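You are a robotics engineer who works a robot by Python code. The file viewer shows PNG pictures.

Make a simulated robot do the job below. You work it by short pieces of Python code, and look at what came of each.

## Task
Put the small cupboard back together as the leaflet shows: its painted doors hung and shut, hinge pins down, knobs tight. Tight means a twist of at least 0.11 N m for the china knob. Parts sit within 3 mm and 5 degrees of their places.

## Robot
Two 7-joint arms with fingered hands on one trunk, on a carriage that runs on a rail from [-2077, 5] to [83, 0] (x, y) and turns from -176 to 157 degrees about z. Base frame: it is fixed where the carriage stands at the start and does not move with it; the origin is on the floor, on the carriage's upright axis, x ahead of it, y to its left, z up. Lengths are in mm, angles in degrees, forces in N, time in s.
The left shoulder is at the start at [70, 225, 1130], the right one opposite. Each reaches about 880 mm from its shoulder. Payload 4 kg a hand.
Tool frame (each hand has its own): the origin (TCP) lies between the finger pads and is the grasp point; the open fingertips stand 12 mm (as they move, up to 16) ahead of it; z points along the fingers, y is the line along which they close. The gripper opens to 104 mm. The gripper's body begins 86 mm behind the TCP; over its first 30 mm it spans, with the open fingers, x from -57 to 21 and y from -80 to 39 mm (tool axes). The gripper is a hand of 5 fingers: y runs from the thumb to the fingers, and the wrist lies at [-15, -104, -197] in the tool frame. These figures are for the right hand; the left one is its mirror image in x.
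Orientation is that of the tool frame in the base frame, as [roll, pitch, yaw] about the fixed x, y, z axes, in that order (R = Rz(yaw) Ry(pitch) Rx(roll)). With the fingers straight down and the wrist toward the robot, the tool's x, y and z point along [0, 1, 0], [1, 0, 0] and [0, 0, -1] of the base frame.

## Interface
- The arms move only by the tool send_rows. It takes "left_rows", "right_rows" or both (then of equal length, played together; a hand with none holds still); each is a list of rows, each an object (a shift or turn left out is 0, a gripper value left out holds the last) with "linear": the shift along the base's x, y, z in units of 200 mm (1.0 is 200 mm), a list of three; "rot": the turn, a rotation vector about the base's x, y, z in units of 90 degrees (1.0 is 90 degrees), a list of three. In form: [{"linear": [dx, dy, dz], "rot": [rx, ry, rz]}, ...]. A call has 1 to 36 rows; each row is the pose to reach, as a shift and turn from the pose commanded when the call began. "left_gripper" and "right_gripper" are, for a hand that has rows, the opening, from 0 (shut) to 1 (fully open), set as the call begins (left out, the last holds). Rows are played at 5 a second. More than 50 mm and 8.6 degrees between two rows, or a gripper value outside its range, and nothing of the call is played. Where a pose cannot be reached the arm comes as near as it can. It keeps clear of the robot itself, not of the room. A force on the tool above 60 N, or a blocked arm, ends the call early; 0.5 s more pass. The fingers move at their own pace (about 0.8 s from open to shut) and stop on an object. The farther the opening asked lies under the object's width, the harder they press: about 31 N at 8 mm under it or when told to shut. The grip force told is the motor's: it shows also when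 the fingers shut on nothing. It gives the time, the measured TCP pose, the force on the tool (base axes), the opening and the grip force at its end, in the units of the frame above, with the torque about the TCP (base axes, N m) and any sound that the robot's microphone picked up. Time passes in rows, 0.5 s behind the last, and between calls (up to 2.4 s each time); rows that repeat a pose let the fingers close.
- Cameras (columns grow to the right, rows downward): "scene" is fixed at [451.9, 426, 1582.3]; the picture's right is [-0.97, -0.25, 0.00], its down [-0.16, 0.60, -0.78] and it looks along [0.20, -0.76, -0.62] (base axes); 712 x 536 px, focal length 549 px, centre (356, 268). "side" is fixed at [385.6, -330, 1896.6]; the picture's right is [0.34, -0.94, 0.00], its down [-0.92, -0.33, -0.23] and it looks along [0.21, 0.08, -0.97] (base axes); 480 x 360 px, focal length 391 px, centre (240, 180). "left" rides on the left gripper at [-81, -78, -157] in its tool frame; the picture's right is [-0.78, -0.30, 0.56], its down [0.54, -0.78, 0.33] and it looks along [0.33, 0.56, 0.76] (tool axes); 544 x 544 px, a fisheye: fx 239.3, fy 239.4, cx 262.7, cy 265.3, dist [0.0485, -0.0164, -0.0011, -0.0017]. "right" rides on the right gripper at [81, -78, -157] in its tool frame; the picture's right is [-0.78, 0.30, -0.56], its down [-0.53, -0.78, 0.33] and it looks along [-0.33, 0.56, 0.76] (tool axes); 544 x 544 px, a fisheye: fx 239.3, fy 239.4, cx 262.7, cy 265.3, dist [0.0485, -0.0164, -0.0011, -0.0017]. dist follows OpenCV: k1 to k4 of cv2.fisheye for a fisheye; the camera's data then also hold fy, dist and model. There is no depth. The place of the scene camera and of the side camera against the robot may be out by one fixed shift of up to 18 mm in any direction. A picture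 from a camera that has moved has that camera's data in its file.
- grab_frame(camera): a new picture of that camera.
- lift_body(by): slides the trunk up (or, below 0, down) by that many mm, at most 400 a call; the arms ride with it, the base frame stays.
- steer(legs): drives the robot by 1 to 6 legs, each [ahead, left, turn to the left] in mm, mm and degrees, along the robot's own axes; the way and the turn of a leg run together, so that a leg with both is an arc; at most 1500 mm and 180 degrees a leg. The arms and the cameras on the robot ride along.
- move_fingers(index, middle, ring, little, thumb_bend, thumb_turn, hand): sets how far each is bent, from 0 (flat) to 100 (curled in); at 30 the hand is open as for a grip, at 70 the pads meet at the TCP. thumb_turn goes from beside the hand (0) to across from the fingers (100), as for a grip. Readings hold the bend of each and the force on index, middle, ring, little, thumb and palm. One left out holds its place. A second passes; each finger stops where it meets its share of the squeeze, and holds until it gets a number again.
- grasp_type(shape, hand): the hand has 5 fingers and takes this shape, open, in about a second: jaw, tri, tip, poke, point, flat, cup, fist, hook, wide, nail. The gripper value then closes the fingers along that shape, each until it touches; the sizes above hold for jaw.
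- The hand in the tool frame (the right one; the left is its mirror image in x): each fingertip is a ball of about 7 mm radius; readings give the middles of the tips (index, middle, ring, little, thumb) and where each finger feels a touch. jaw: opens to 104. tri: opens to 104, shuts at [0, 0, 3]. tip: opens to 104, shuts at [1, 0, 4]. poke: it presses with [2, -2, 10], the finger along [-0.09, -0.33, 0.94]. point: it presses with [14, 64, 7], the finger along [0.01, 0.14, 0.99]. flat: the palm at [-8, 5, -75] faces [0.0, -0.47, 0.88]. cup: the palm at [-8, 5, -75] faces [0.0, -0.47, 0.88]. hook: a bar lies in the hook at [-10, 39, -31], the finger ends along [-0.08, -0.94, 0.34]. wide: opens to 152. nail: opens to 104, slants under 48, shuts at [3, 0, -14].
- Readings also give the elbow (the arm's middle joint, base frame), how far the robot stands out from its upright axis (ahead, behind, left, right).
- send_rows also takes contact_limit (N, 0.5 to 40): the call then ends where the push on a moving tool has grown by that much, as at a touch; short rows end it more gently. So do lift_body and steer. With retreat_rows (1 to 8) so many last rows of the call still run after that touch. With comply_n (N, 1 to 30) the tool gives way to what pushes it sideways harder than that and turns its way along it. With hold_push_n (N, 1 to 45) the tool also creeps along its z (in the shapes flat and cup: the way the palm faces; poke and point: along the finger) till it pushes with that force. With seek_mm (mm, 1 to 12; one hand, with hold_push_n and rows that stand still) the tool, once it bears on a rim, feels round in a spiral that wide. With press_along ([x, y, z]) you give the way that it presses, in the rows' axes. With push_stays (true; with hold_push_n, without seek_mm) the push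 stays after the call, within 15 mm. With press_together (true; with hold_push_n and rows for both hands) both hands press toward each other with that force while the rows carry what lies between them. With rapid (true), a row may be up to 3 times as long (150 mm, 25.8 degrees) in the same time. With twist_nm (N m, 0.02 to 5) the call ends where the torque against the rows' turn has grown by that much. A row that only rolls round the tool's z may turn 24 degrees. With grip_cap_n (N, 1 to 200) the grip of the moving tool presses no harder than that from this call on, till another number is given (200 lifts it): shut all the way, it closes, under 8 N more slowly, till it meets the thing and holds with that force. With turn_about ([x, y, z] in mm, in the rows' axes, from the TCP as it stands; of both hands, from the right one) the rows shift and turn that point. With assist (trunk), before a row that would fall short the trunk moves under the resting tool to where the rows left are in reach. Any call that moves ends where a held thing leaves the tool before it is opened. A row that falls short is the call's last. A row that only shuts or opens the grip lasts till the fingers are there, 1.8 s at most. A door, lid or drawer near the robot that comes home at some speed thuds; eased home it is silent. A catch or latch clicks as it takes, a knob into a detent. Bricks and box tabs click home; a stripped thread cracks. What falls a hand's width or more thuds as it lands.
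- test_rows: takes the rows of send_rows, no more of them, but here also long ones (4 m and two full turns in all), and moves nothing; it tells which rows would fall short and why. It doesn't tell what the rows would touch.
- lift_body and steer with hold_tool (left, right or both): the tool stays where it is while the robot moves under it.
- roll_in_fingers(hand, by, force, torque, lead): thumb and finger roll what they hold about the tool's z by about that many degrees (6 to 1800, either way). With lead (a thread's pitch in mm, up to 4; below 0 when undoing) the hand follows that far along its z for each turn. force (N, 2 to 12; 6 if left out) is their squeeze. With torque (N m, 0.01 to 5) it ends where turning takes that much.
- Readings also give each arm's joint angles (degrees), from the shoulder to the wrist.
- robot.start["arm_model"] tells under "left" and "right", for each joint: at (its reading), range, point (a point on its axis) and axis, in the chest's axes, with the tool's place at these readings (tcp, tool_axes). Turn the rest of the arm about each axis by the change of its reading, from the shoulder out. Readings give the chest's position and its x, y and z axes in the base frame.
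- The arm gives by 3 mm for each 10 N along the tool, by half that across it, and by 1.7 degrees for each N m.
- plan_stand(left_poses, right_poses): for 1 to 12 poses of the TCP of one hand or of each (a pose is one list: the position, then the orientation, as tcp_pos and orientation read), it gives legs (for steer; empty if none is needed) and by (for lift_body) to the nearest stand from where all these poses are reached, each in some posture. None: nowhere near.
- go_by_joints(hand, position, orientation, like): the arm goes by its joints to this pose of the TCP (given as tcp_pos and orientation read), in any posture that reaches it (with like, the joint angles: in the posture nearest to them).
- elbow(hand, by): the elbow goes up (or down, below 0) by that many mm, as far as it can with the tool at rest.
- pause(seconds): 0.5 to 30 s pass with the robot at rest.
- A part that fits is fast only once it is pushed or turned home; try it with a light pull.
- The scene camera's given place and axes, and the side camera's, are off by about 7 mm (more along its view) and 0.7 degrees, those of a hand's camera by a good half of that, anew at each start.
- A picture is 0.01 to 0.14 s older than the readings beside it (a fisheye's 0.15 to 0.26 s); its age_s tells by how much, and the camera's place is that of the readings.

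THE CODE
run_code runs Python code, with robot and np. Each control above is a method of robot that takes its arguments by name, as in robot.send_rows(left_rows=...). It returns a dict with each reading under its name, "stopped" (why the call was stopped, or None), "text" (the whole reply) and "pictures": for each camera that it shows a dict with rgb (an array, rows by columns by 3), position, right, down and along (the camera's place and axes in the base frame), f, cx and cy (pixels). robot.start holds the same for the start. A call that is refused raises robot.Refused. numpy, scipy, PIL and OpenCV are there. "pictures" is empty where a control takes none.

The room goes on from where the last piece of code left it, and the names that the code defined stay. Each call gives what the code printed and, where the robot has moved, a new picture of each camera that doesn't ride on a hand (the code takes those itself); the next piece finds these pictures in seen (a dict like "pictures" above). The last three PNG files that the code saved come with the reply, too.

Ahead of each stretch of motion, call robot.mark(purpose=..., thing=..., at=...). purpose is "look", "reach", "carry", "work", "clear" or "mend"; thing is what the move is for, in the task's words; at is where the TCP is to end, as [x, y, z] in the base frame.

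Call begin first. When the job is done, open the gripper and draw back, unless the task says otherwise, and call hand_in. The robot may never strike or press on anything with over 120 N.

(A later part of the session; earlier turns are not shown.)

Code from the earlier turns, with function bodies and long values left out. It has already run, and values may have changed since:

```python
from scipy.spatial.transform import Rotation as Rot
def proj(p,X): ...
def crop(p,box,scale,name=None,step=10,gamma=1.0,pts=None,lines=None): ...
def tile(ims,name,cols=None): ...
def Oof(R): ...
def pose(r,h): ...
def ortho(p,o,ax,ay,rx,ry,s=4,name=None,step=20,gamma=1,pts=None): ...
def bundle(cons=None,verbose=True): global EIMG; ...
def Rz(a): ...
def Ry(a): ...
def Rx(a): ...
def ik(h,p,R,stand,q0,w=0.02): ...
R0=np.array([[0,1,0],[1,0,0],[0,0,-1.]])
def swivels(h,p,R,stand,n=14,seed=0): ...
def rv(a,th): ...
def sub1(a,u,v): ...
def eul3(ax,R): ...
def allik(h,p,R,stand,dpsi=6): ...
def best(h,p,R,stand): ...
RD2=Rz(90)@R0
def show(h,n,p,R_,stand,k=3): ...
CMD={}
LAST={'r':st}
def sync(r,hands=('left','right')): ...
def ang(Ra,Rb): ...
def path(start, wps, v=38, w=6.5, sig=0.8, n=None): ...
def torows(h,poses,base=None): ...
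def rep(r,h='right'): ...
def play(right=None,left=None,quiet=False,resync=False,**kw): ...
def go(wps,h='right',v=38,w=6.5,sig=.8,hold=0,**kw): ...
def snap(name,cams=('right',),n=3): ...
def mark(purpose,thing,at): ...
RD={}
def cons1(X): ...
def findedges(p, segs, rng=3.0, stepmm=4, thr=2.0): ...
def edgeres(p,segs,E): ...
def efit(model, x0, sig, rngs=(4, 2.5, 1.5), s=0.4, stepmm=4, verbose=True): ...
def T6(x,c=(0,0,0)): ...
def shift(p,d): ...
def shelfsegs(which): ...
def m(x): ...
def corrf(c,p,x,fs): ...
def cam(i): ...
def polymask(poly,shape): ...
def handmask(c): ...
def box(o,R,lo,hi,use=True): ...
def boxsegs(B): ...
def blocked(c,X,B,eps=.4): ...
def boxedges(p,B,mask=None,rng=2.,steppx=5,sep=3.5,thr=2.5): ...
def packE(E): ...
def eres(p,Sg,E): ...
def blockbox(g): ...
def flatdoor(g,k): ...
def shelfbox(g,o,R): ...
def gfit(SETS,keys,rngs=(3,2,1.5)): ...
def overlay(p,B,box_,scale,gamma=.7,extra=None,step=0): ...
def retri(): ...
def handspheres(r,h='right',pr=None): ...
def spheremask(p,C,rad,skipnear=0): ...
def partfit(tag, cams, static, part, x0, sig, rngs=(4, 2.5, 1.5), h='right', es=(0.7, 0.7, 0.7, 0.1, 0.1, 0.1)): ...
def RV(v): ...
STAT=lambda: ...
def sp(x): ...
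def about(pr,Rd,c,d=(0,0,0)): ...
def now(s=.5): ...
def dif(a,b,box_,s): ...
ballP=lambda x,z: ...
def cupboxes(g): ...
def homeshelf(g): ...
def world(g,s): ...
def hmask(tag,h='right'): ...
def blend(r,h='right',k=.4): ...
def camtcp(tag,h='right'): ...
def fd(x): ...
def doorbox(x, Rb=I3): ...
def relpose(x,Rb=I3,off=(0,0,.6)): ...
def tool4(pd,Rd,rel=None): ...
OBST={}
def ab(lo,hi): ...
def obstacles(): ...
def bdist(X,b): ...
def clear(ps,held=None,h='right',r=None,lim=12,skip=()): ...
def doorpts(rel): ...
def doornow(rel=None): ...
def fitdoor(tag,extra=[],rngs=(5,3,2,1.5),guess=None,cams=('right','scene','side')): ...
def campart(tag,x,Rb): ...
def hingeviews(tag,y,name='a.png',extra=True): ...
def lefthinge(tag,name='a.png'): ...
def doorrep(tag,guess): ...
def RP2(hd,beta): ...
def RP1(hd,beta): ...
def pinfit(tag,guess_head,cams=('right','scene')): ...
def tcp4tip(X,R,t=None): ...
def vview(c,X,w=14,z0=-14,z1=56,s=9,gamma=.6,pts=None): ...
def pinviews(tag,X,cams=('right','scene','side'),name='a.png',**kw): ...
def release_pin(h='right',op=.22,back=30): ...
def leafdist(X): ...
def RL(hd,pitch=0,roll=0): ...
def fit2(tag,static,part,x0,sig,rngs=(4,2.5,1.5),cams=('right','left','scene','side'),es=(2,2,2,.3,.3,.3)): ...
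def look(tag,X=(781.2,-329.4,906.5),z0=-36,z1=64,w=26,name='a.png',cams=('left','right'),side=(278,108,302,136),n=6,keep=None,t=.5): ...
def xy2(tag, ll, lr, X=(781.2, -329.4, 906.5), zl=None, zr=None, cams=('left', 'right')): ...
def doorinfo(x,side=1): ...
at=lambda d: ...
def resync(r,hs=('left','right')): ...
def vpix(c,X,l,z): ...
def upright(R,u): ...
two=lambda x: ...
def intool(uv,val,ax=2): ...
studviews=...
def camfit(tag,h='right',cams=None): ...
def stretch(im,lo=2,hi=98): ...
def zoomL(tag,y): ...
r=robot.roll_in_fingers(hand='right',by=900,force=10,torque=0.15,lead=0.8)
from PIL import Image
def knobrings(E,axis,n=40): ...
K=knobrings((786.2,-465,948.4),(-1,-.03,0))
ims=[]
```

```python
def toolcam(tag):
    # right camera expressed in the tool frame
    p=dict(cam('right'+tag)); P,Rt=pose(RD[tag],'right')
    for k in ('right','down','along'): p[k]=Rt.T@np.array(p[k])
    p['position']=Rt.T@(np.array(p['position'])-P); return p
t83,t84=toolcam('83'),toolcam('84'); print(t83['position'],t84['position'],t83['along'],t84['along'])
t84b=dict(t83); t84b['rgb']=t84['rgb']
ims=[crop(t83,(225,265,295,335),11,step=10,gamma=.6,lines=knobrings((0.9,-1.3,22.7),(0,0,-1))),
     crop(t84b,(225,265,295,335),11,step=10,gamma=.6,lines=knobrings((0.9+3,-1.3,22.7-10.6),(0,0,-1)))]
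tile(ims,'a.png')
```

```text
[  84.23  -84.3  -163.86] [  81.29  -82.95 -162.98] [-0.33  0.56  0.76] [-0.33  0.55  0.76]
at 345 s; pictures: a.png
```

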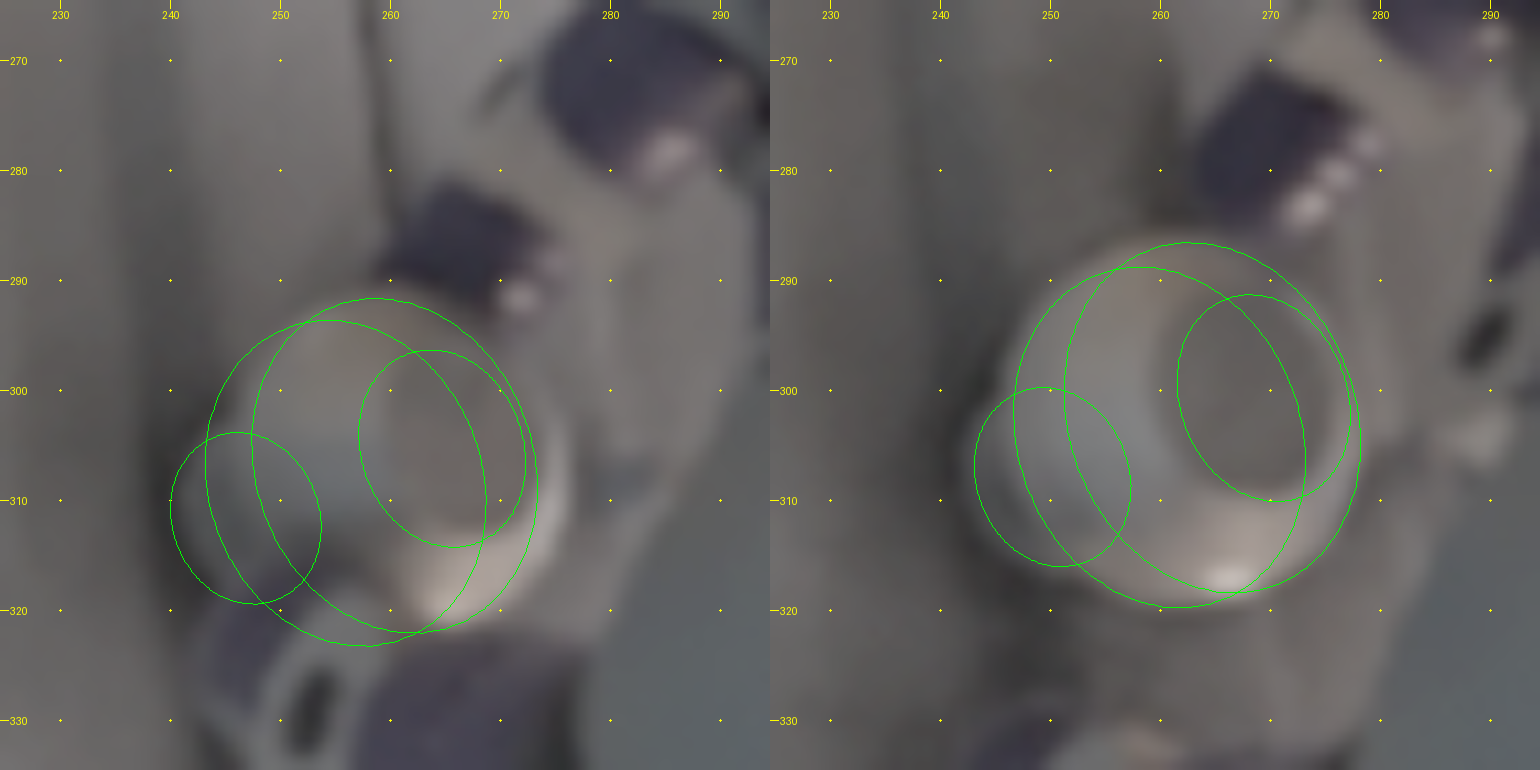

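```python
p0,Rr=CMD['right']
KC=p0+Rr@np.array([4.8,-2.4,3.2-10.2]); print('knob band centre (readings)',KC)
R95=Rx(95)@RP1(0,0)
pt=KC-R95@np.array([0,-1,3.3])
wps=[(p0+np.array([-1.5,1.0,0]),Rr,3),(p0+np.array([-6,-1.5,-.3]),Rr,4),(pt,R95,4,6.5)]
ps=path(CMD['right'],wps,sig=.5)
print(len(ps),robot.test_rows(right_rows=torows('right',ps))['text'][:200])
mark('mend','china knob on the right door',pt)
r=play(right=ps,contact_limit=6)
studviews('85',-465.2,x0=750)
t85=dict(t83); t85['rgb']=cam('right85')['rgb']
crop(t85,(225,265,295,335),11,name='b.png',step=10,gamma=.6,lines=knobrings((0,-1,22.7),(0,0,-1)))
```

```text
knob band centre (readings) [ 763.09 -466.64  950.56]
8 every row is in reach
right fingertips at the last pose, as now bent (base frame): [[764.0, -465.0, 920.0], [712.0, -459.0, 954.0], [704.0, -443.0, 958.0], [698.0, -432.0, 960.0], [763.0, -469.0, 978.
t=346.7 right stopped: None tcp [ 759.5 -466.9  948.9] cmd [ 759.8 -466.6  949.6] rot err [-0.1  0.  -0.2] F [0.4, -0.3, -0.7] M [0.01, -0.02, 0.0] w 41.3 gf 0.0
   q [26.8, 99.1, -42.7, 101.9, -114.9, 23.8, 42.7] elbow [263.8, -533.4, 1146.3] ff [0.0, 0.1, 0.0, 0.0, 0.0, 0.1] tips [[0.0, 26.8, 3.5], [-8.5, -3.6, -46.6], [-25.1, -6.9, -55.0], [-36.2, -8.6, -62.5], [0.4, -27.7, 2.9]]
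    right joints allow a turn about the tool's z of: [10.0, -50.0]
F [0.12, -0.09, -0.14] M [0.02, 0.0, 0.03] tcp [759.5, -467.0, 949.0] w 41.3 ff [0.0, 0.1, 0.0, 0.1, 0.0, 0.1] tips [0.0, 26.8, 3.5] [0.4, -27.7, 2.9] None
at 347 s; pictures: scene, side, a.png, b.png
```

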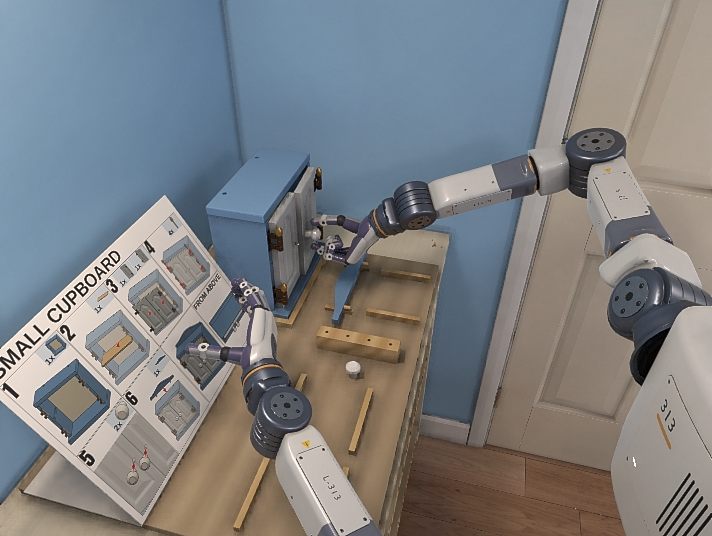

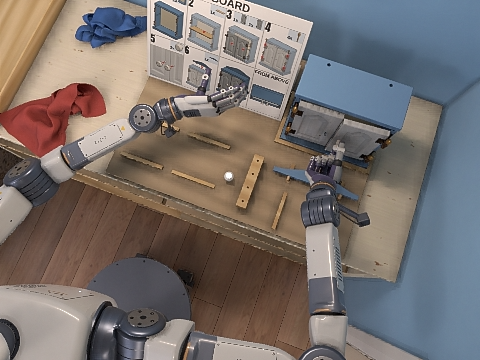

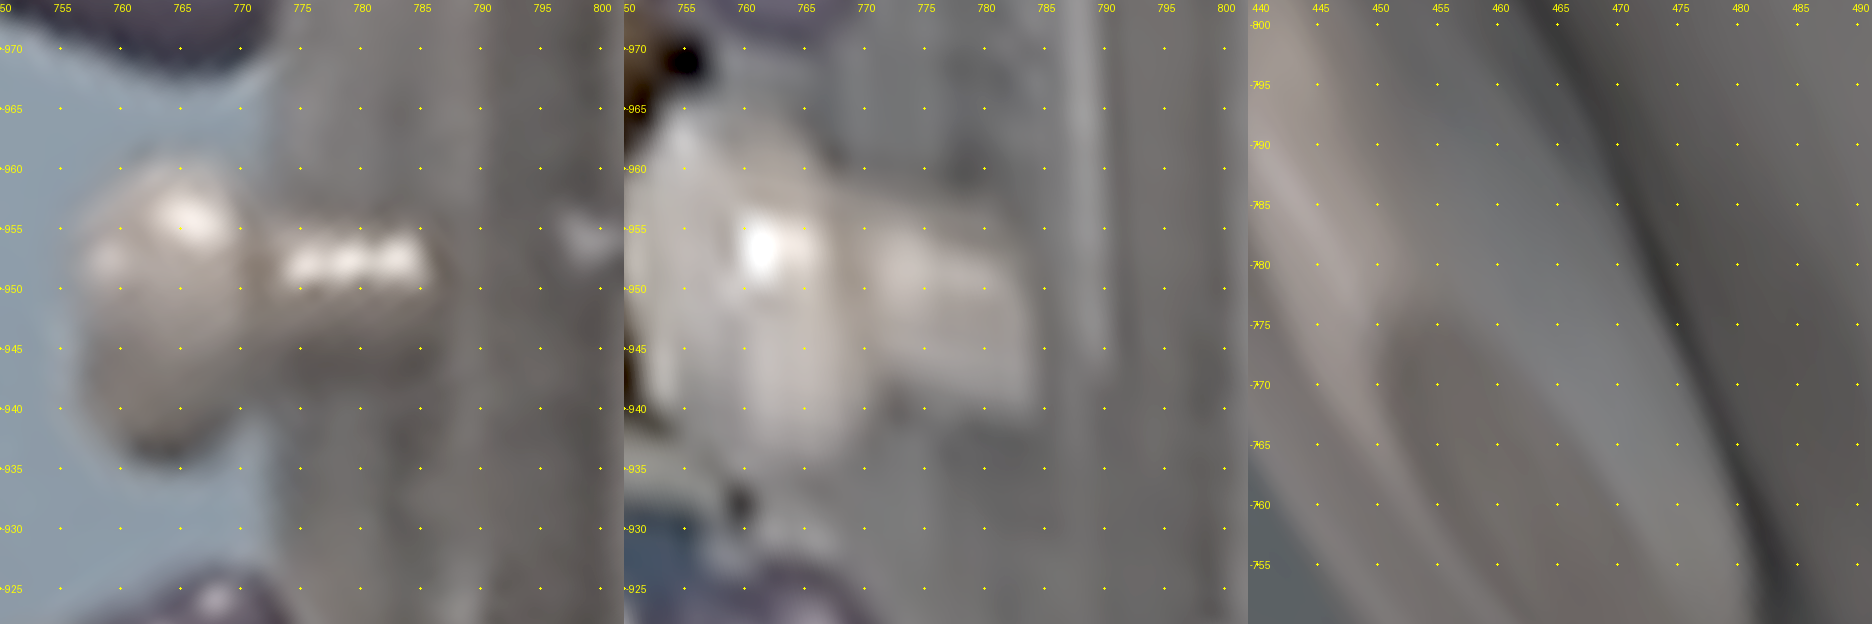

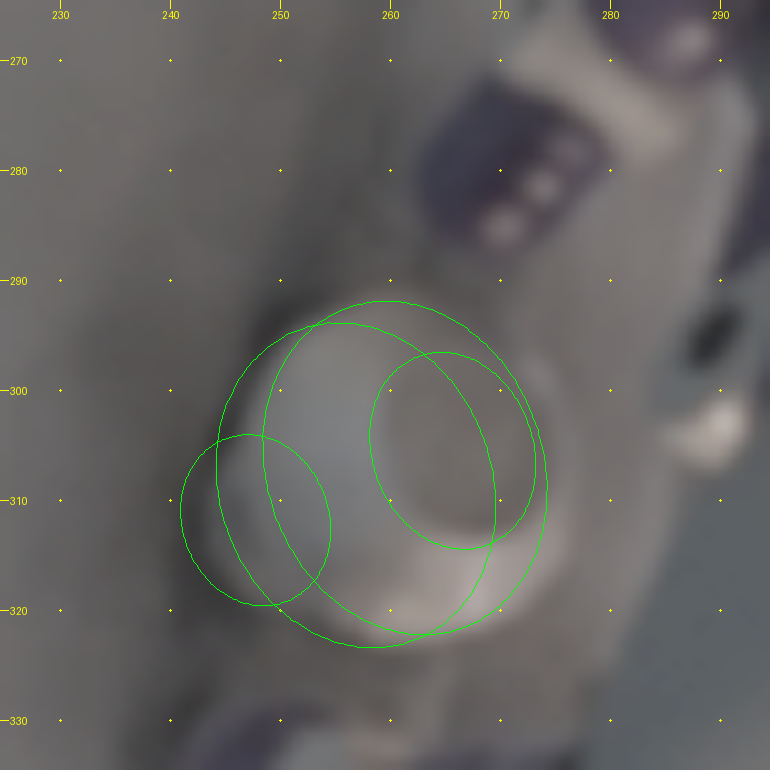

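```python
p0,Rr=CMD['right']
p1=p0+np.array([-1.5,0,.6])
mark('work','china knob on the right door',p1)
r=play(right=[(p1,Rr)]*4,right_gripper=0,grip_cap_n=11)
def Mz(n=4):
    o=[];f=[]
    for i in range(n):
        x=now(); o.append(x['right_moment']); f.append(x['right_mean force'])
    print('M',np.mean(o,0).round(3),'Mx each',[m[0] for m in o],'F',np.mean(f,0).round(2),'tips',x['right_fingertips'][0],x['right_fingertips'][4],'w',x['right_grip_width'],'ff',x['right_finger forces']); return x
c=p1+Rr@np.array([0,-.7,3.3]); ax=Rr[:,2]
ps=[about((p1,Rr),Rot.from_rotvec(ax*np.radians(a)).as_matrix(),c) for a in np.arange(1,16)*2.0]
if abs(r['right_ft_force'][1])<4 and abs(r['right_ft_force'][2])<4:
    r=play(right=ps,twist_nm=0.15); print(ang(pose(r,'right')[1],Rr)); Mz(2)
```

```text
t=348.5 right stopped: None tcp [ 757.9 -467.   948.9] cmd [ 758.3 -466.6  950.2] rot err [-0.1  0.  -0.1] F [0.6, 0.4, 0.2] M [0.0, 0.0, -0.02] w 23.0 gf 10.8
   q [26.8, 99.4, -43.0, 102.1, -114.9, 23.5, 43.0] elbow [264.8, -537.7, 1146.8] ff [5.1, 0.1, 0.1, 0.0, 4.8, 0.1] tips [[0.8, 16.7, 4.1], [-9.4, -4.3, -47.6], [-24.7, -6.9, -55.7], [-37.0, -8.4, -63.5], [-0.8, -19.6, 3.8]]
    right_touch: [[0.0, 11.4, 4.1], -, -, -, [-0.2, -13.8, 3.4]] | right joints allow a turn about the tool's z of: [10.0, -50.0]
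t=352.9 right stopped: stopped in row 13 (right hand): the torque grew by the amount asked; the commanded pose is now the measured one tcp [ 758.6 -466.8  948.2] cmd [ 758.6 -466.8  948.2] rot err [0. 0. 0.] F [-1.3, 1.3, -0.5] M [-0.16, 0.05, -0.01] w 20.7 gf 10.9
   q [37.9, 99.1, -54.4, 95.4, -55.5, 18.0, 1.9] elbow [255.3, -541.1, 1139.8] ff [10.6, 0.0, 0.1, 0.1, 9.0, 0.0] tips [[1.1, 16.9, 3.0], [-8.6, -2.1, -59.5], [-24.7, -4.5, -65.2], [-37.7, -6.6, -70.0], [-1.0, -17.7, 3.0]]
    right_touch: [[0.5, 12.3, 4.1], -, -, -, [0.7, -12.4, 1.8]] | right joints allow a turn about the tool's z of: [240.0, 0.0] | stopped in row 13 (right hand): the torque grew by the amount asked; the commanded pose is now the measured one
23.803699752091795
M [-0.17  0.01  0.  ] Mx each [-0.15, -0.18] F [-0.02  1.06 -0.03] tips [1.1, 16.9, 3.0] [0.6, -18.6, 2.5] w 20.6 ff [10.4, 0.0, 0.1, 0.1, 9.1, 0.0]
at 354 s; pictures: scene, side
```

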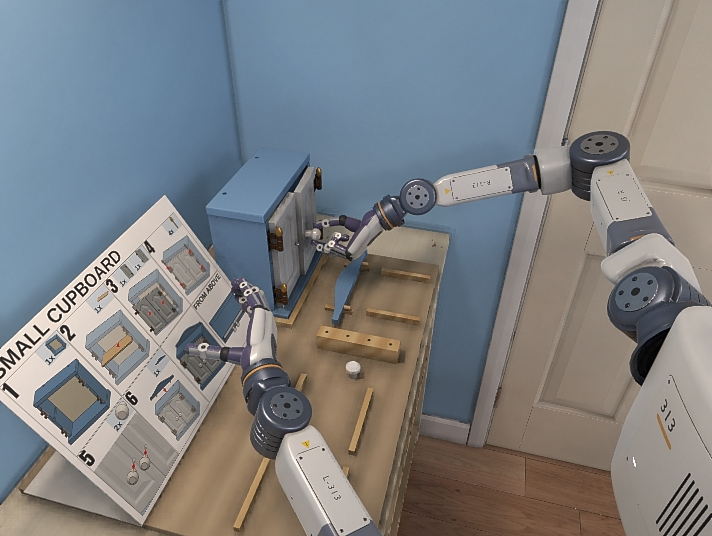

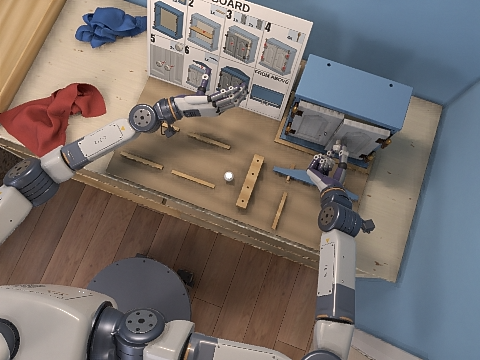

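```python
snap('86',('left','scene','side'),n=8); EIMG['left86']=EIMG['left74']
def doortops(tag,name='b.png'):
    a=ortho(cam('side'+tag),(0,0,1054),(0,-1,0),(-1,0,0),(315,575),(-815,-765),7,step=10,gamma=.7)
    b=ortho(cam('scene'+tag),(0,0,1054),(0,-1,0),(-1,0,0),(315,575),(-815,-765),7,step=10,gamma=.7)
    im=Image.new('RGB',(a.size[0],a.size[1]*2+6)); im.paste(a,(0,0)); im.paste(b,(0,a.size[1]+6)); im.save(name)
doortops('86')
tile([ortho(cam('left86'),(0,y,0),(1,0,0),(0,0,-1),(750,802),(-974,-922),12,step=5,gamma=.6) for y in (-465.2,-425)],'a.png')
```

```text
at 354 s; pictures: b.png, a.png
```

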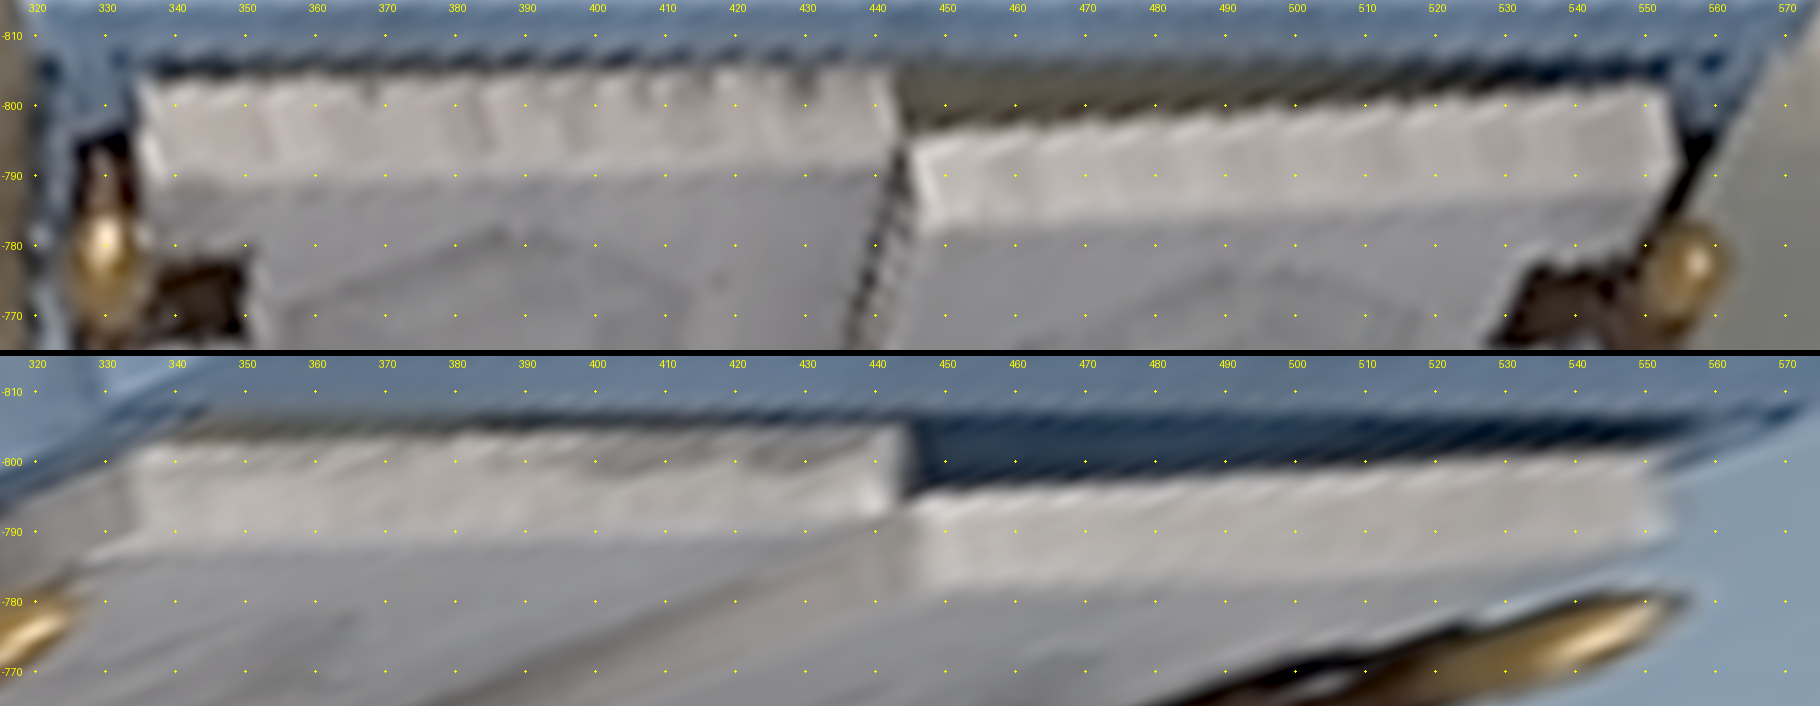

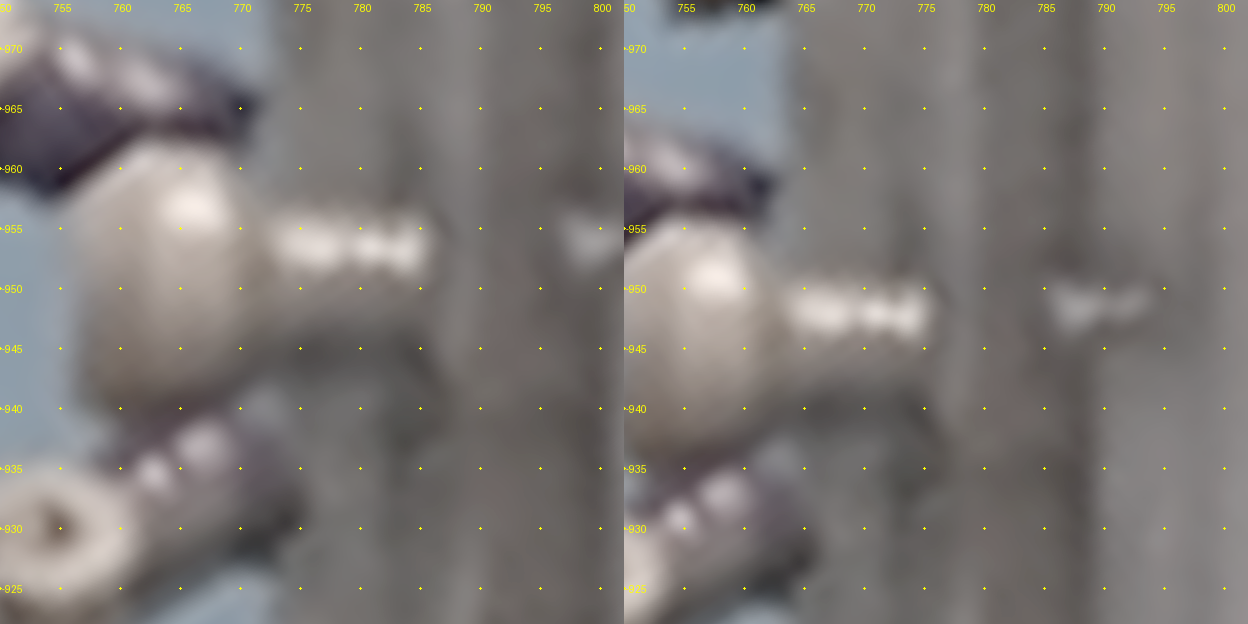

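```python
print(OBST)
stand=(83.5,12.2,1100)
for yaw in (30,50,70,90,110):
    show('right','pick %d'%yaw,(616.4,-221.2,857),Rz(yaw)@R0,stand)
for roll in (90,110,130):
    show('right','stud %d'%roll,(760,-425,949),Rx(roll)@RP1(0,0),stand)
print(np.round(RD2,2), np.round(Rz(90)@R0,2))
```

```text
{'kA': (array([0., 0., 0.]), array([[1., 0., 0.],
       [0., 1., 0.],
       [0., 0., 1.]]), array([ 601., -236.,  833.]), array([ 631., -206.,  864.]), False), 'crest': (array([0., 0., 0.]), array([[1., 0., 0.],
       [0., 1., 0.],
       [0., 0., 1.]]), array([ 662., -575.,  833.]), array([ 714., -330.,  855.]), False), 'rd': (array([0., 0., 0.]), array([[1., 0., 0.],
       [0., 1., 0.],
       [0., 0., 1.]]), array([ 789., -554.,  853.]), array([ 801.5, -445. , 1054. ]), False), 'ldoor': (array([0., 0., 0.]), array([[1., 0., 0.],
       [0., 1., 0.],
       [0., 0., 1.]]), array([ 789., -444.,  853.]), array([ 801.5, -336. , 1054. ]), False), 'hlu': (array([0., 0., 0.]), array([[1., 0., 0.],
       [0., 1., 0.],
       [0., 0., 1.]]), array([ 776., -335., 1000.]), array([ 803., -324., 1053.]), False), 'hll': (array([0., 0., 0.]), array([[1., 0., 0.],
       [0., 1., 0.],
       [0., 0., 1.]]), array([ 776. , -334.7,  873. ]), array([ 803. , -324.2,  925. ]), False), 'leaf': (array([829., -92., 834.]), array([[ 0.88,  0.  ,  0.48],
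       [ 0.  ,  1.  ,  0.  ],
       [-0.48,  0.  ,  0.88]]), array([   0., -210.,    0.]), array([  5., 210., 303.]), True), 'hrl': (array([0., 0., 0.]), array([[1., 0., 0.],
       [0., 1., 0.],
       [0., 0., 1.]]), array([ 776., -565.,  873.]), array([ 803. , -554.5,  925. ]), False), 'hru': (array([0., 0., 0.]), array([[1., 0., 0.],
       [0., 1., 0.],
       [0., 0., 1.]]), array([ 776., -565., 1000.]), array([ 803. , -554.5, 1053. ]), False), 'studs': (array([0., 0., 0.]), array([[1., 0., 0.],
       [0., 1., 0.],
       [0., 0., 1.]]), array([ 779., -468.,  945.]), array([ 789., -422.,  951.]), False)}
pick 30    -1 m6 [124, -17, 135, 124, -64, -64, -130] e[457, -64, 1272] | m20 [11, 42, 8, 124, 52, -93, 3] e[315, -415, 858] | m5 [-29, 142, -10, 124, -15, -8, 142] e[387, -383, 1323]
pick 30    1 m6 [124, -17, 135, 124, 116, 64, 50] e[457, -64, 1272] | m20 [74, 85, -83, 124, -112, 50, -152] e[320, -523, 1089] | m6 [-28, 137, -7, 124, -157, 8, -79] e[379, -407, 1308]
pick 50    -1 m6 [117, -16, 127, 117, -73, -79, -138] e[476, -63, 1239] | m26 [13, 49, 5, 117, 69, -87, -15] e[320, -445, 890] | m5 [-30, 142, -11, 117, -132, -13, -118] e[392, -383, 1317]
pick 50    1 m6 [117, -16, 127, 117, 107, 79, 42] e[476, -63, 1239] | m20 [-28, 127, -3, 117, -39, 12, 141] e[367, -448, 1270] | m5 [-30, 142, -11, 117, 48, 13, 62] e[392, -383, 1317]
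pick 70    -1 m4 [106, -19, 116, 109, -77, -97, -147] e[491, -49, 1181] | m34 [21, 65, -13, 109, 91, -76, -34] e[334, -490, 969] | m5 [-34, 142, -10, 109, -153, -29, -114] e[406, -379, 1308]
pick 70    1 m4 [106, -19, 116, 109, 103, 97, 33] e[491, -49, 1181] | m30 [93, 81, -101, 109, -70, 51, 141] e[341, -515, 1100] | m5 [-34, 142, -10, 109, 27, 29, 66] e[406, -379, 1308]
pick 90    -1 m4 [100, -18, 110, 101, -83, -107, -158] e[498, -50, 1150] | m42 [57, 74, -59, 101, 113, -70, -59] e[362, -500, 1050] | m10 [-42, 120, 17, 101, 154, -45, -85] e[391, -462, 1217]
pick 90    1 m4 [100, -18, 110, 101, 97, 107, 22] e[498, -50, 1150] | m42 [57, 74, -59, 101, -67, 70, 121] e[362, -500, 1050] | m4 [-39, 142, -6, 101, 17, 43, 61] e[424, -370, 1295]
pick 110   -1 m4 [114, -9, 130, 94, -108, -92, -168] e[498, -103, 1228] | m37 [90, 70, -98, 94, 127, -74, -82] e[397, -483, 1098] | m9 [-51, 123, 25, 94, 154, -60, -101] e[416, -445, 1207]
pick 110   1 m5 [99, -17, 110, 94, 87, 109, 9] e[502, -55, 1147] | m40 [90, 70, -98, 94, -53, 74, 98] e[397, -483, 1098] | m7 [-45, 140, 3, 94, 1, 56, 59] e[438, -378, 1270]
stud 90    -1 m12 [82, -11, 90, 108, -29, -87, 93] e[517, -93, 1053] | m35 [90, 93, -98, 108, 51, -38, -133] e[272, -538, 1097] | m7 [-28, 139, -26, 108, -35, -21, -1] e[377, -401, 1315]
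stud 90    1 m12 [82, -11, 90, 108, 151, 87, -87] e[517, -93, 1053] | m35 [-23, 80, 22, 108, -129, 46, 38] e[267, -534, 1044] | m6 [-25, 135, -24, 108, 154, 18, 166] e[364, -422, 1305]
stud 110   -1 m14 [80, -4, 89, 104, -25, -101, 110] e[526, -128, 1041] | m40 [5, 105, -27, 104, 78, -11, -130] e[280, -526, 1181] | m4 [-31, 142, -32, 104, -75, -32, 55] e[391, -385, 1316]
stud 110   1 m8 [80, -4, 89, 104, 155, 101, -70] e[526, -128, 1041] | m40 [6, 48, 27, 104, -123, 70, 15] e[292, -448, 880] | m4 [-31, 142, -32, 104, 105, 32, -125] e[391, -385, 1316]
stud 130   -1 m4 [81, 1, 92, 99, -21, -111, 124] e[533, -161, 1047] | m33 [-8, 113, -27, 99, -130, -16, 100] e[301, -507, 1222] | m6 [-34, 140, -34, 99, -86, -48, 81] e[400, -393, 1301]
stud 130   1 m4 [81, 1, 92, 99, 159, 111, -56] e[533, -161, 1047] | m45 [5, 46, 31, 99, -108, 67, 19] e[289, -444, 875] | m6 [-34, 140, -34, 99, 94, 48, -99] e[400, -393, 1301]
[[-1.  0.  0.]
 [ 0.  1.  0.]
 [ 0.  0. -1.]] [[-1.  0.  0.]
 [ 0.  1.  0.]
 [ 0.  0. -1.]]
at 354 s; pictures: none, as the robot has not moved
```

```python
p0,Rr=CMD['right']; c=p0+Rr@np.array([0,-.7,3.3]); ax=Rr[:,2]
ps=[about((p0,Rr),Rot.from_rotvec(ax*np.radians(-3*t)).as_matrix(),c,d=np.array([5.3,1.0,0])*t) for t in (.15,.4,.7,.9,1)]
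mark('work','right door',ps[-1][0])
r=play(right=ps,contact_limit=5)
snap('87',('left','scene','side'),n=8); EIMG['left87']=EIMG['left74']; doortops('87')
```

```text
t=355.4 right stopped: None tcp [ 763.4 -466.1  950.3] cmd [ 763.9 -465.8  948.2] rot err [ 0.1 -0.1  0.2] F [-0.8, 1.3, 0.0] M [-0.11, -0.06, -0.02] w 20.6 gf 10.9
   q [34.2, 98.5, -50.2, 95.5, -64.6, 18.1, 8.6] elbow [261.2, -538.2, 1139.8] ff [10.0, 0.0, 0.1, 0.0, 9.3, 0.1] tips [[0.5, 17.3, 4.2], [-8.6, -2.1, -59.5], [-24.7, -4.5, -65.2], [-37.7, -6.6, -70.0], [2.3, -17.1, 3.4]]
    right_touch: [[0.2, 12.0, 4.8], -, -, -, [2.3, -12.9, 2.9]] | right joints allow a turn about the tool's z of: [0.0, 0.0]
at 355 s; pictures: scene, side, b.png
```

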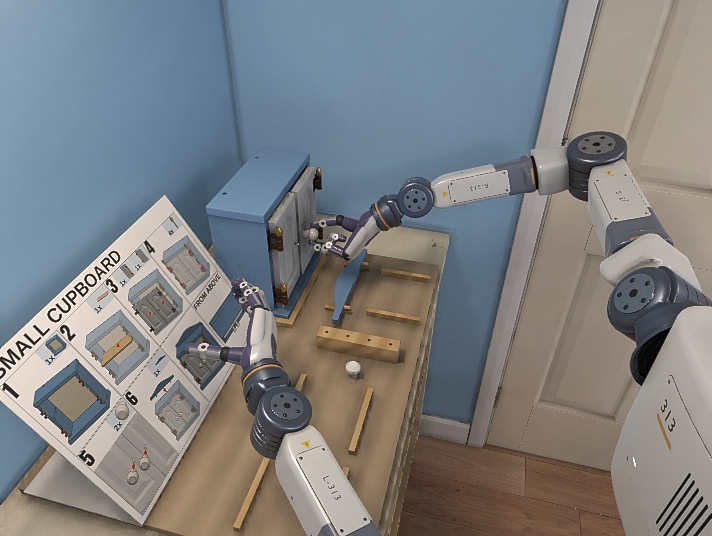

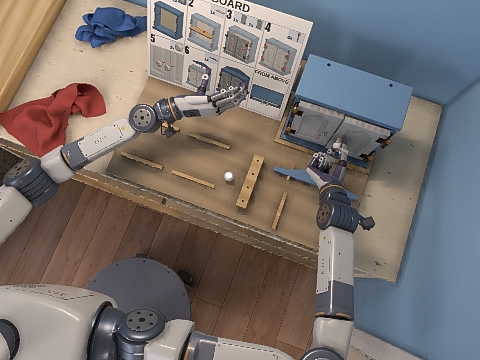

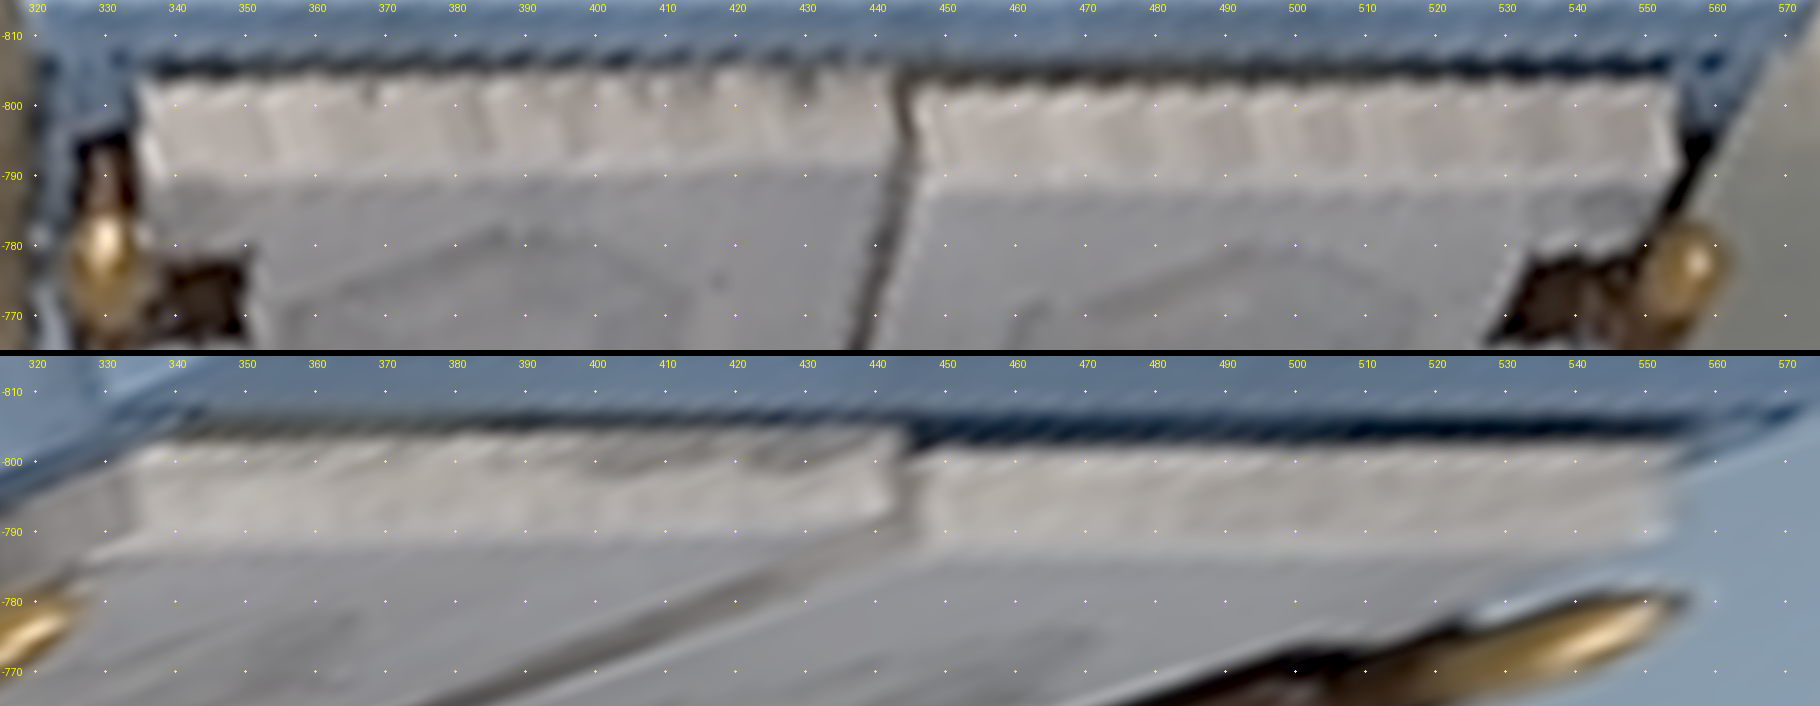

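```python
p0,Rr=CMD['right']
OBST['kB']=ab((758,-479,934),(790,-451,962))
RA=Rz(95)@R0
KA=np.array([616.4,-221.2,853.5])
pk=KA-RA@np.array([0,-1,3.3])
from scipy.spatial.transform import Slerp
def mixR(A,B,t): return Slerp([0,1],Rot.from_matrix([A,B]))([t]).as_matrix()[0]
wps=[(p0+[-.5,0,0],Rr,.25),(p0+[-32,2,3],Rr,16),((660,-330,965),mixR(Rr,RA,.6),38,7),(pk+[0,-6,58],RA,38,7),(pk+[0,0,36],RA,14)]
ps=path(CMD['right'],wps)
rr=dict(LAST['r']); rr['right_fingertips']=RD['85']['right_fingertips']
clear(ps[3:],r=rr,lim=20)
print(robot.test_rows(right_rows=torows('right',ps))['text'][:300])
CL,rl=handspheres(LAST['r'],'left')
dm=[]
for p,R_ in ps:
    C,rad=handspheres(rr,'right',(p,R_)); C,rad=C[:-10],rad[:-10]
    dm.append((np.linalg.norm(C[:,None]-CL[None],axis=2)-rad[:,None]-rl[None]).min())
print(np.round(dm))
```

```text
20 rows; near: {('hand', 'kB'): (3.4, 0, 17)}
every row is in reach
right fingertips at the last pose, as now bent (base frame): [[614.0, -204.0, 891.0], [625.0, -222.0, 954.0], [641.0, -223.0, 960.0], [653.0, -224.0, 965.0], [616.0, -239.0, 892.0]]
[223. 223. 224. 226. 223. 214. 200. 187. 174. 162. 150. 140. 131. 122. 114. 105.  96.  86.  76.  70.  65.  64.  65.]
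at 355 s; pictures: scene, side
```

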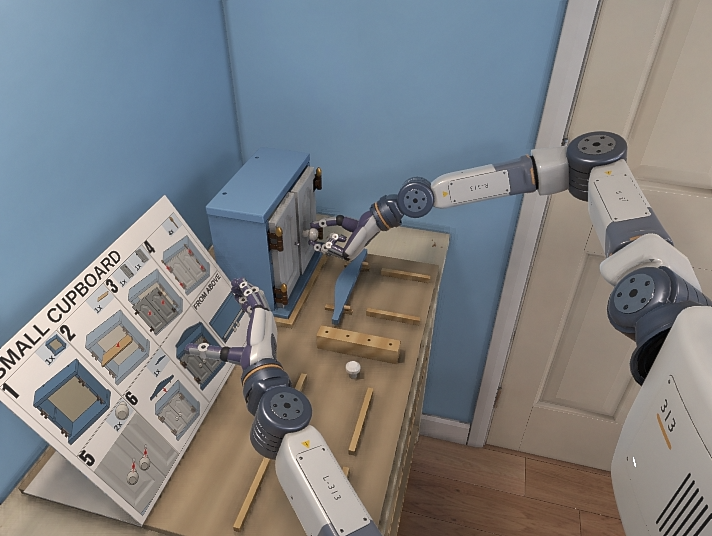

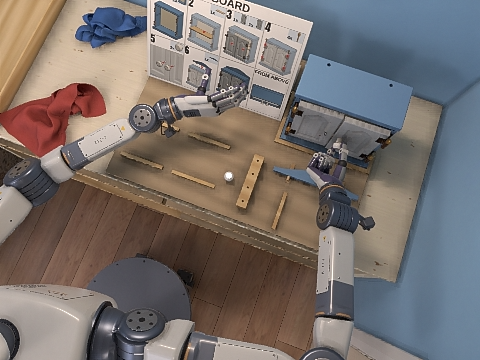

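```python
mark('clear','china knob on the right door',wps[1][0])
r=play(right=[ps[0]],right_gripper=.43,quiet=True)
mark('reach','second china knob',pk)
ps=path(CMD['right'],wps[1:])
r=play(right=ps)
r=now(); RD['88']=r; snap('88',('right','left','side','scene'),n=6); EIMG['left88']=EIMG['left74']
print(r['right_tcp_pos'],r['right_fingertips'])
K=knobrings((616.4,-221.2,834),(0,0,1))
ims=[]
for c,w,s in (('right',32,8),('left',36,7),('side',13,19),('scene',16,16)):
    p=cam(c+'88'); u,v=proj(p,np.array([[616.4,-221.2,850.]]))[0].astype(int); print(c,u,v)
    if w<u<p['rgb'].shape[1]-w and w<v<p['rgb'].shape[0]-w: ims.append(crop(p,(u-w,v-w,u+w,v+w),s,step=0,gamma=.7,lines=K))
tile(ims,'a.png'); doortops('88')
```

```text
t=361.3 right stopped: None tcp [ 616.8 -222.5  895.9] cmd [ 616.3 -220.2  892.8] rot err [ 0.   0.  -0.1] F [0.2, 0.2, -0.5] M [-0.01, 0.0, 0.06] w 45.6 gf 0.0
   q [-37.6, 123.0, 14.9, 99.6, -22.4, 52.0, 90.8] elbow [387.8, -453.1, 1242.7] ff [0.0, 0.0, 0.0, 0.1, 0.1, 0.1] tips [[1.2, 29.4, 4.0], [-9.9, -3.7, -46.7], [-25.1, -6.5, -55.8], [-37.0, -8.0, -62.2], [0.5, -30.0, 3.0]]
    right joints allow a turn about the tool's z of: [70.0, -300.0]
[616.9, -222.5, 896.1] [[1.2, 29.4, 4.0], [-9.9, -3.7, -46.7], [-25.1, -6.5, -55.8], [-37.0, -8.0, -62.2], [0.5, -30.0, 3.0]]
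right 236 314
left 262 -38
side 228 176
scene 352 368
at 362 s; pictures: scene, side, a.png, b.png
```

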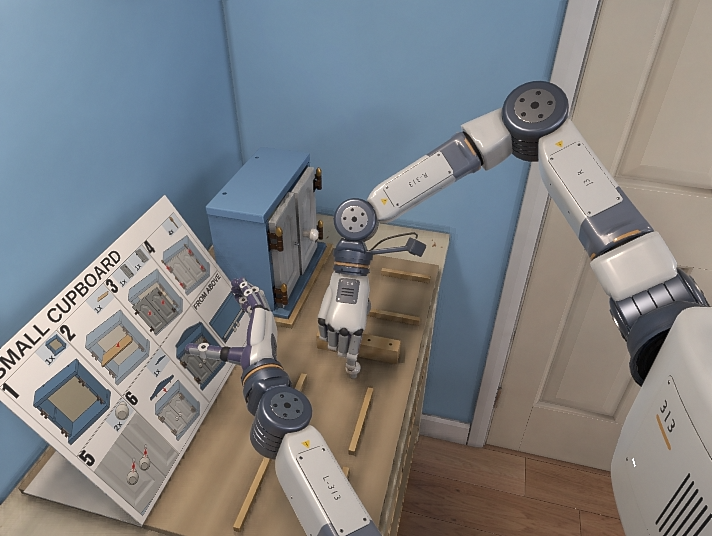

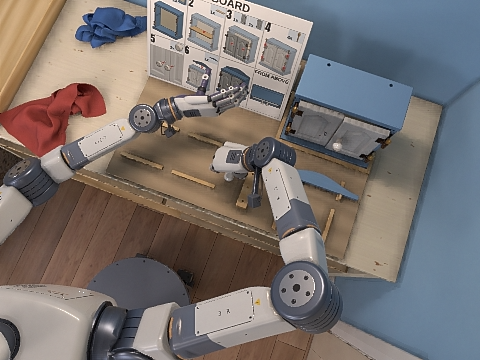

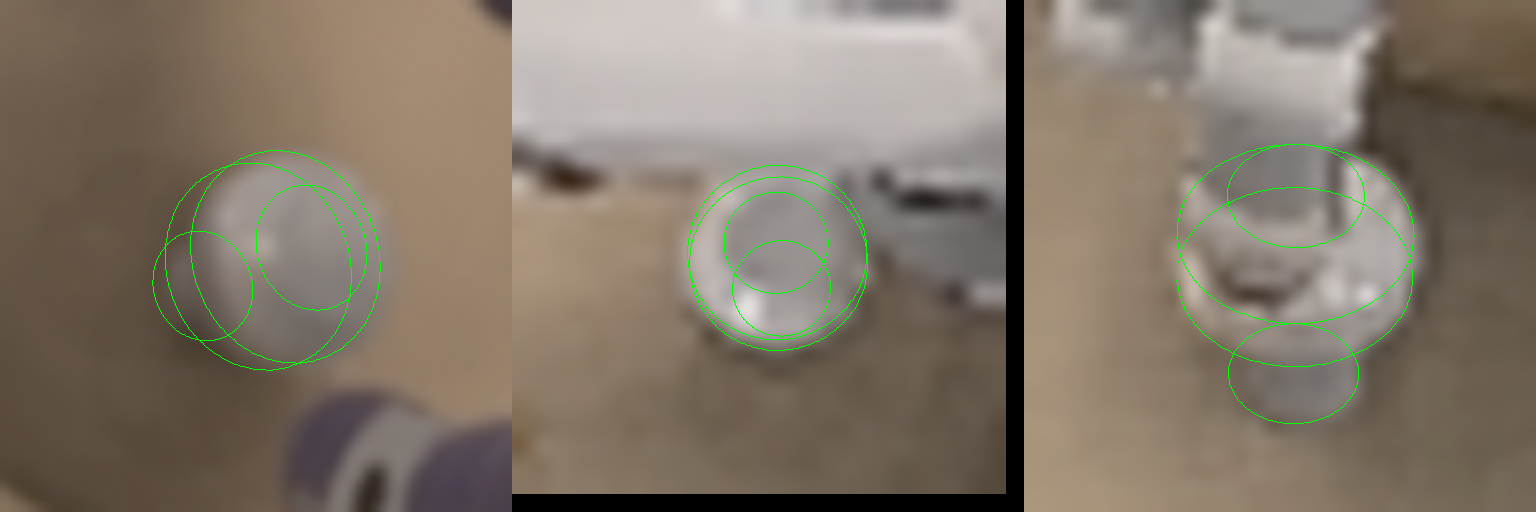

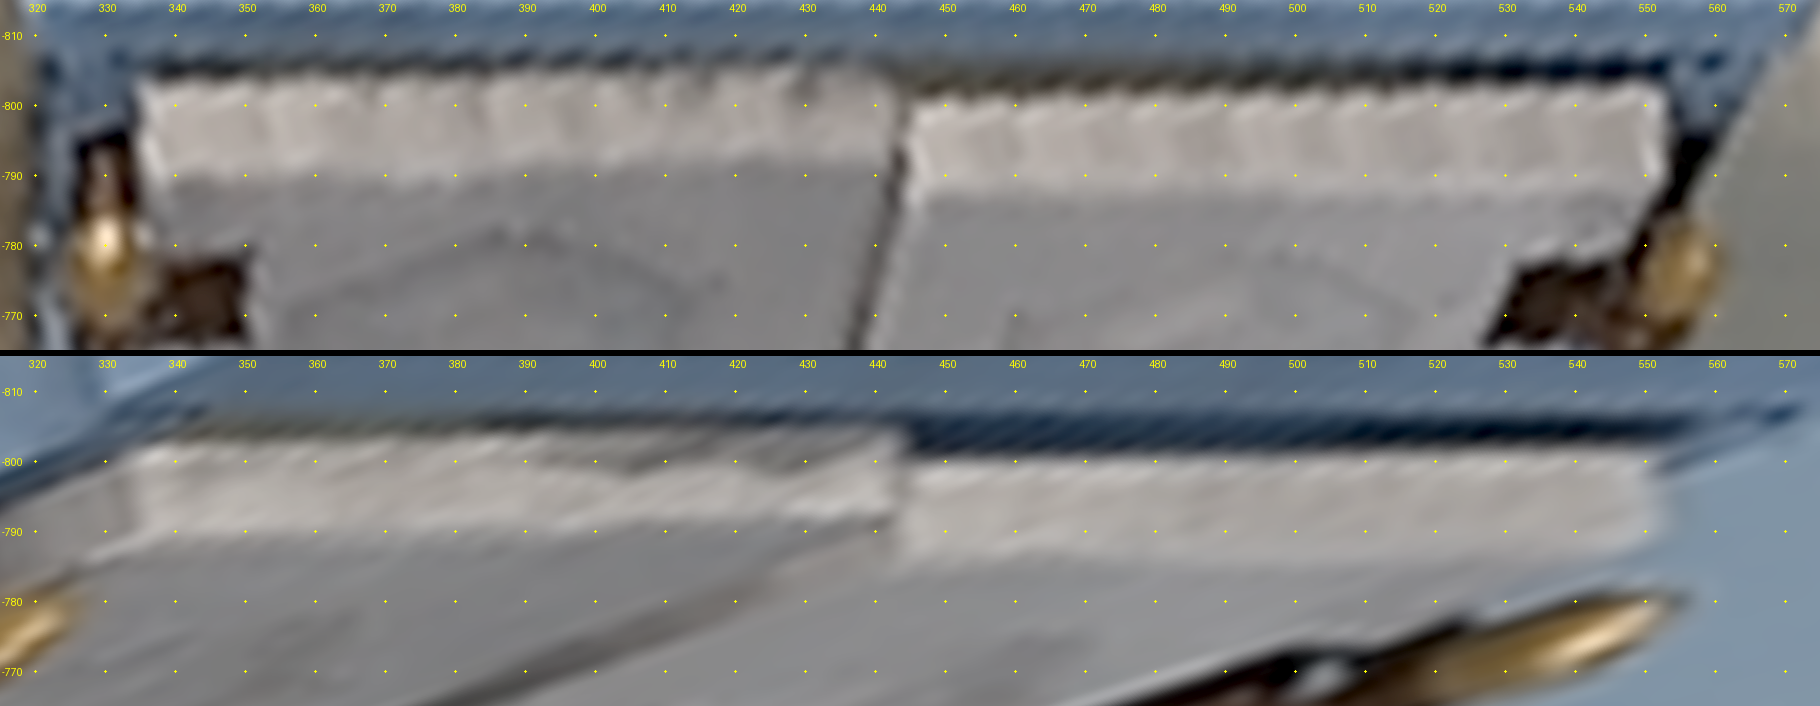

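```python
def relview(tag,dz,xy=(0,-1),w=30,s=11):
    t=dict(t83); t['rgb']=cam('right'+tag)['rgb']; t['cx']=t83['cx']+2.3; t['cy']=t83['cy']-1.0
    K=knobrings((xy[0],xy[1],22.7+dz),(0,0,-1)); u,v=proj(t,np.array([[xy[0],xy[1],5+dz]]))[0].astype(int)
    return crop(t,(u-w,v-w,u+w,v+w),s,step=10,gamma=.7,lines=K)
tile([relview('83',0,(.9,-1.3)),relview('88',36)],'a.png')
print(camtcp('88'))
```

```text
[ 616.39 -221.04  895.2 ]
at 362 s; pictures: a.png
```

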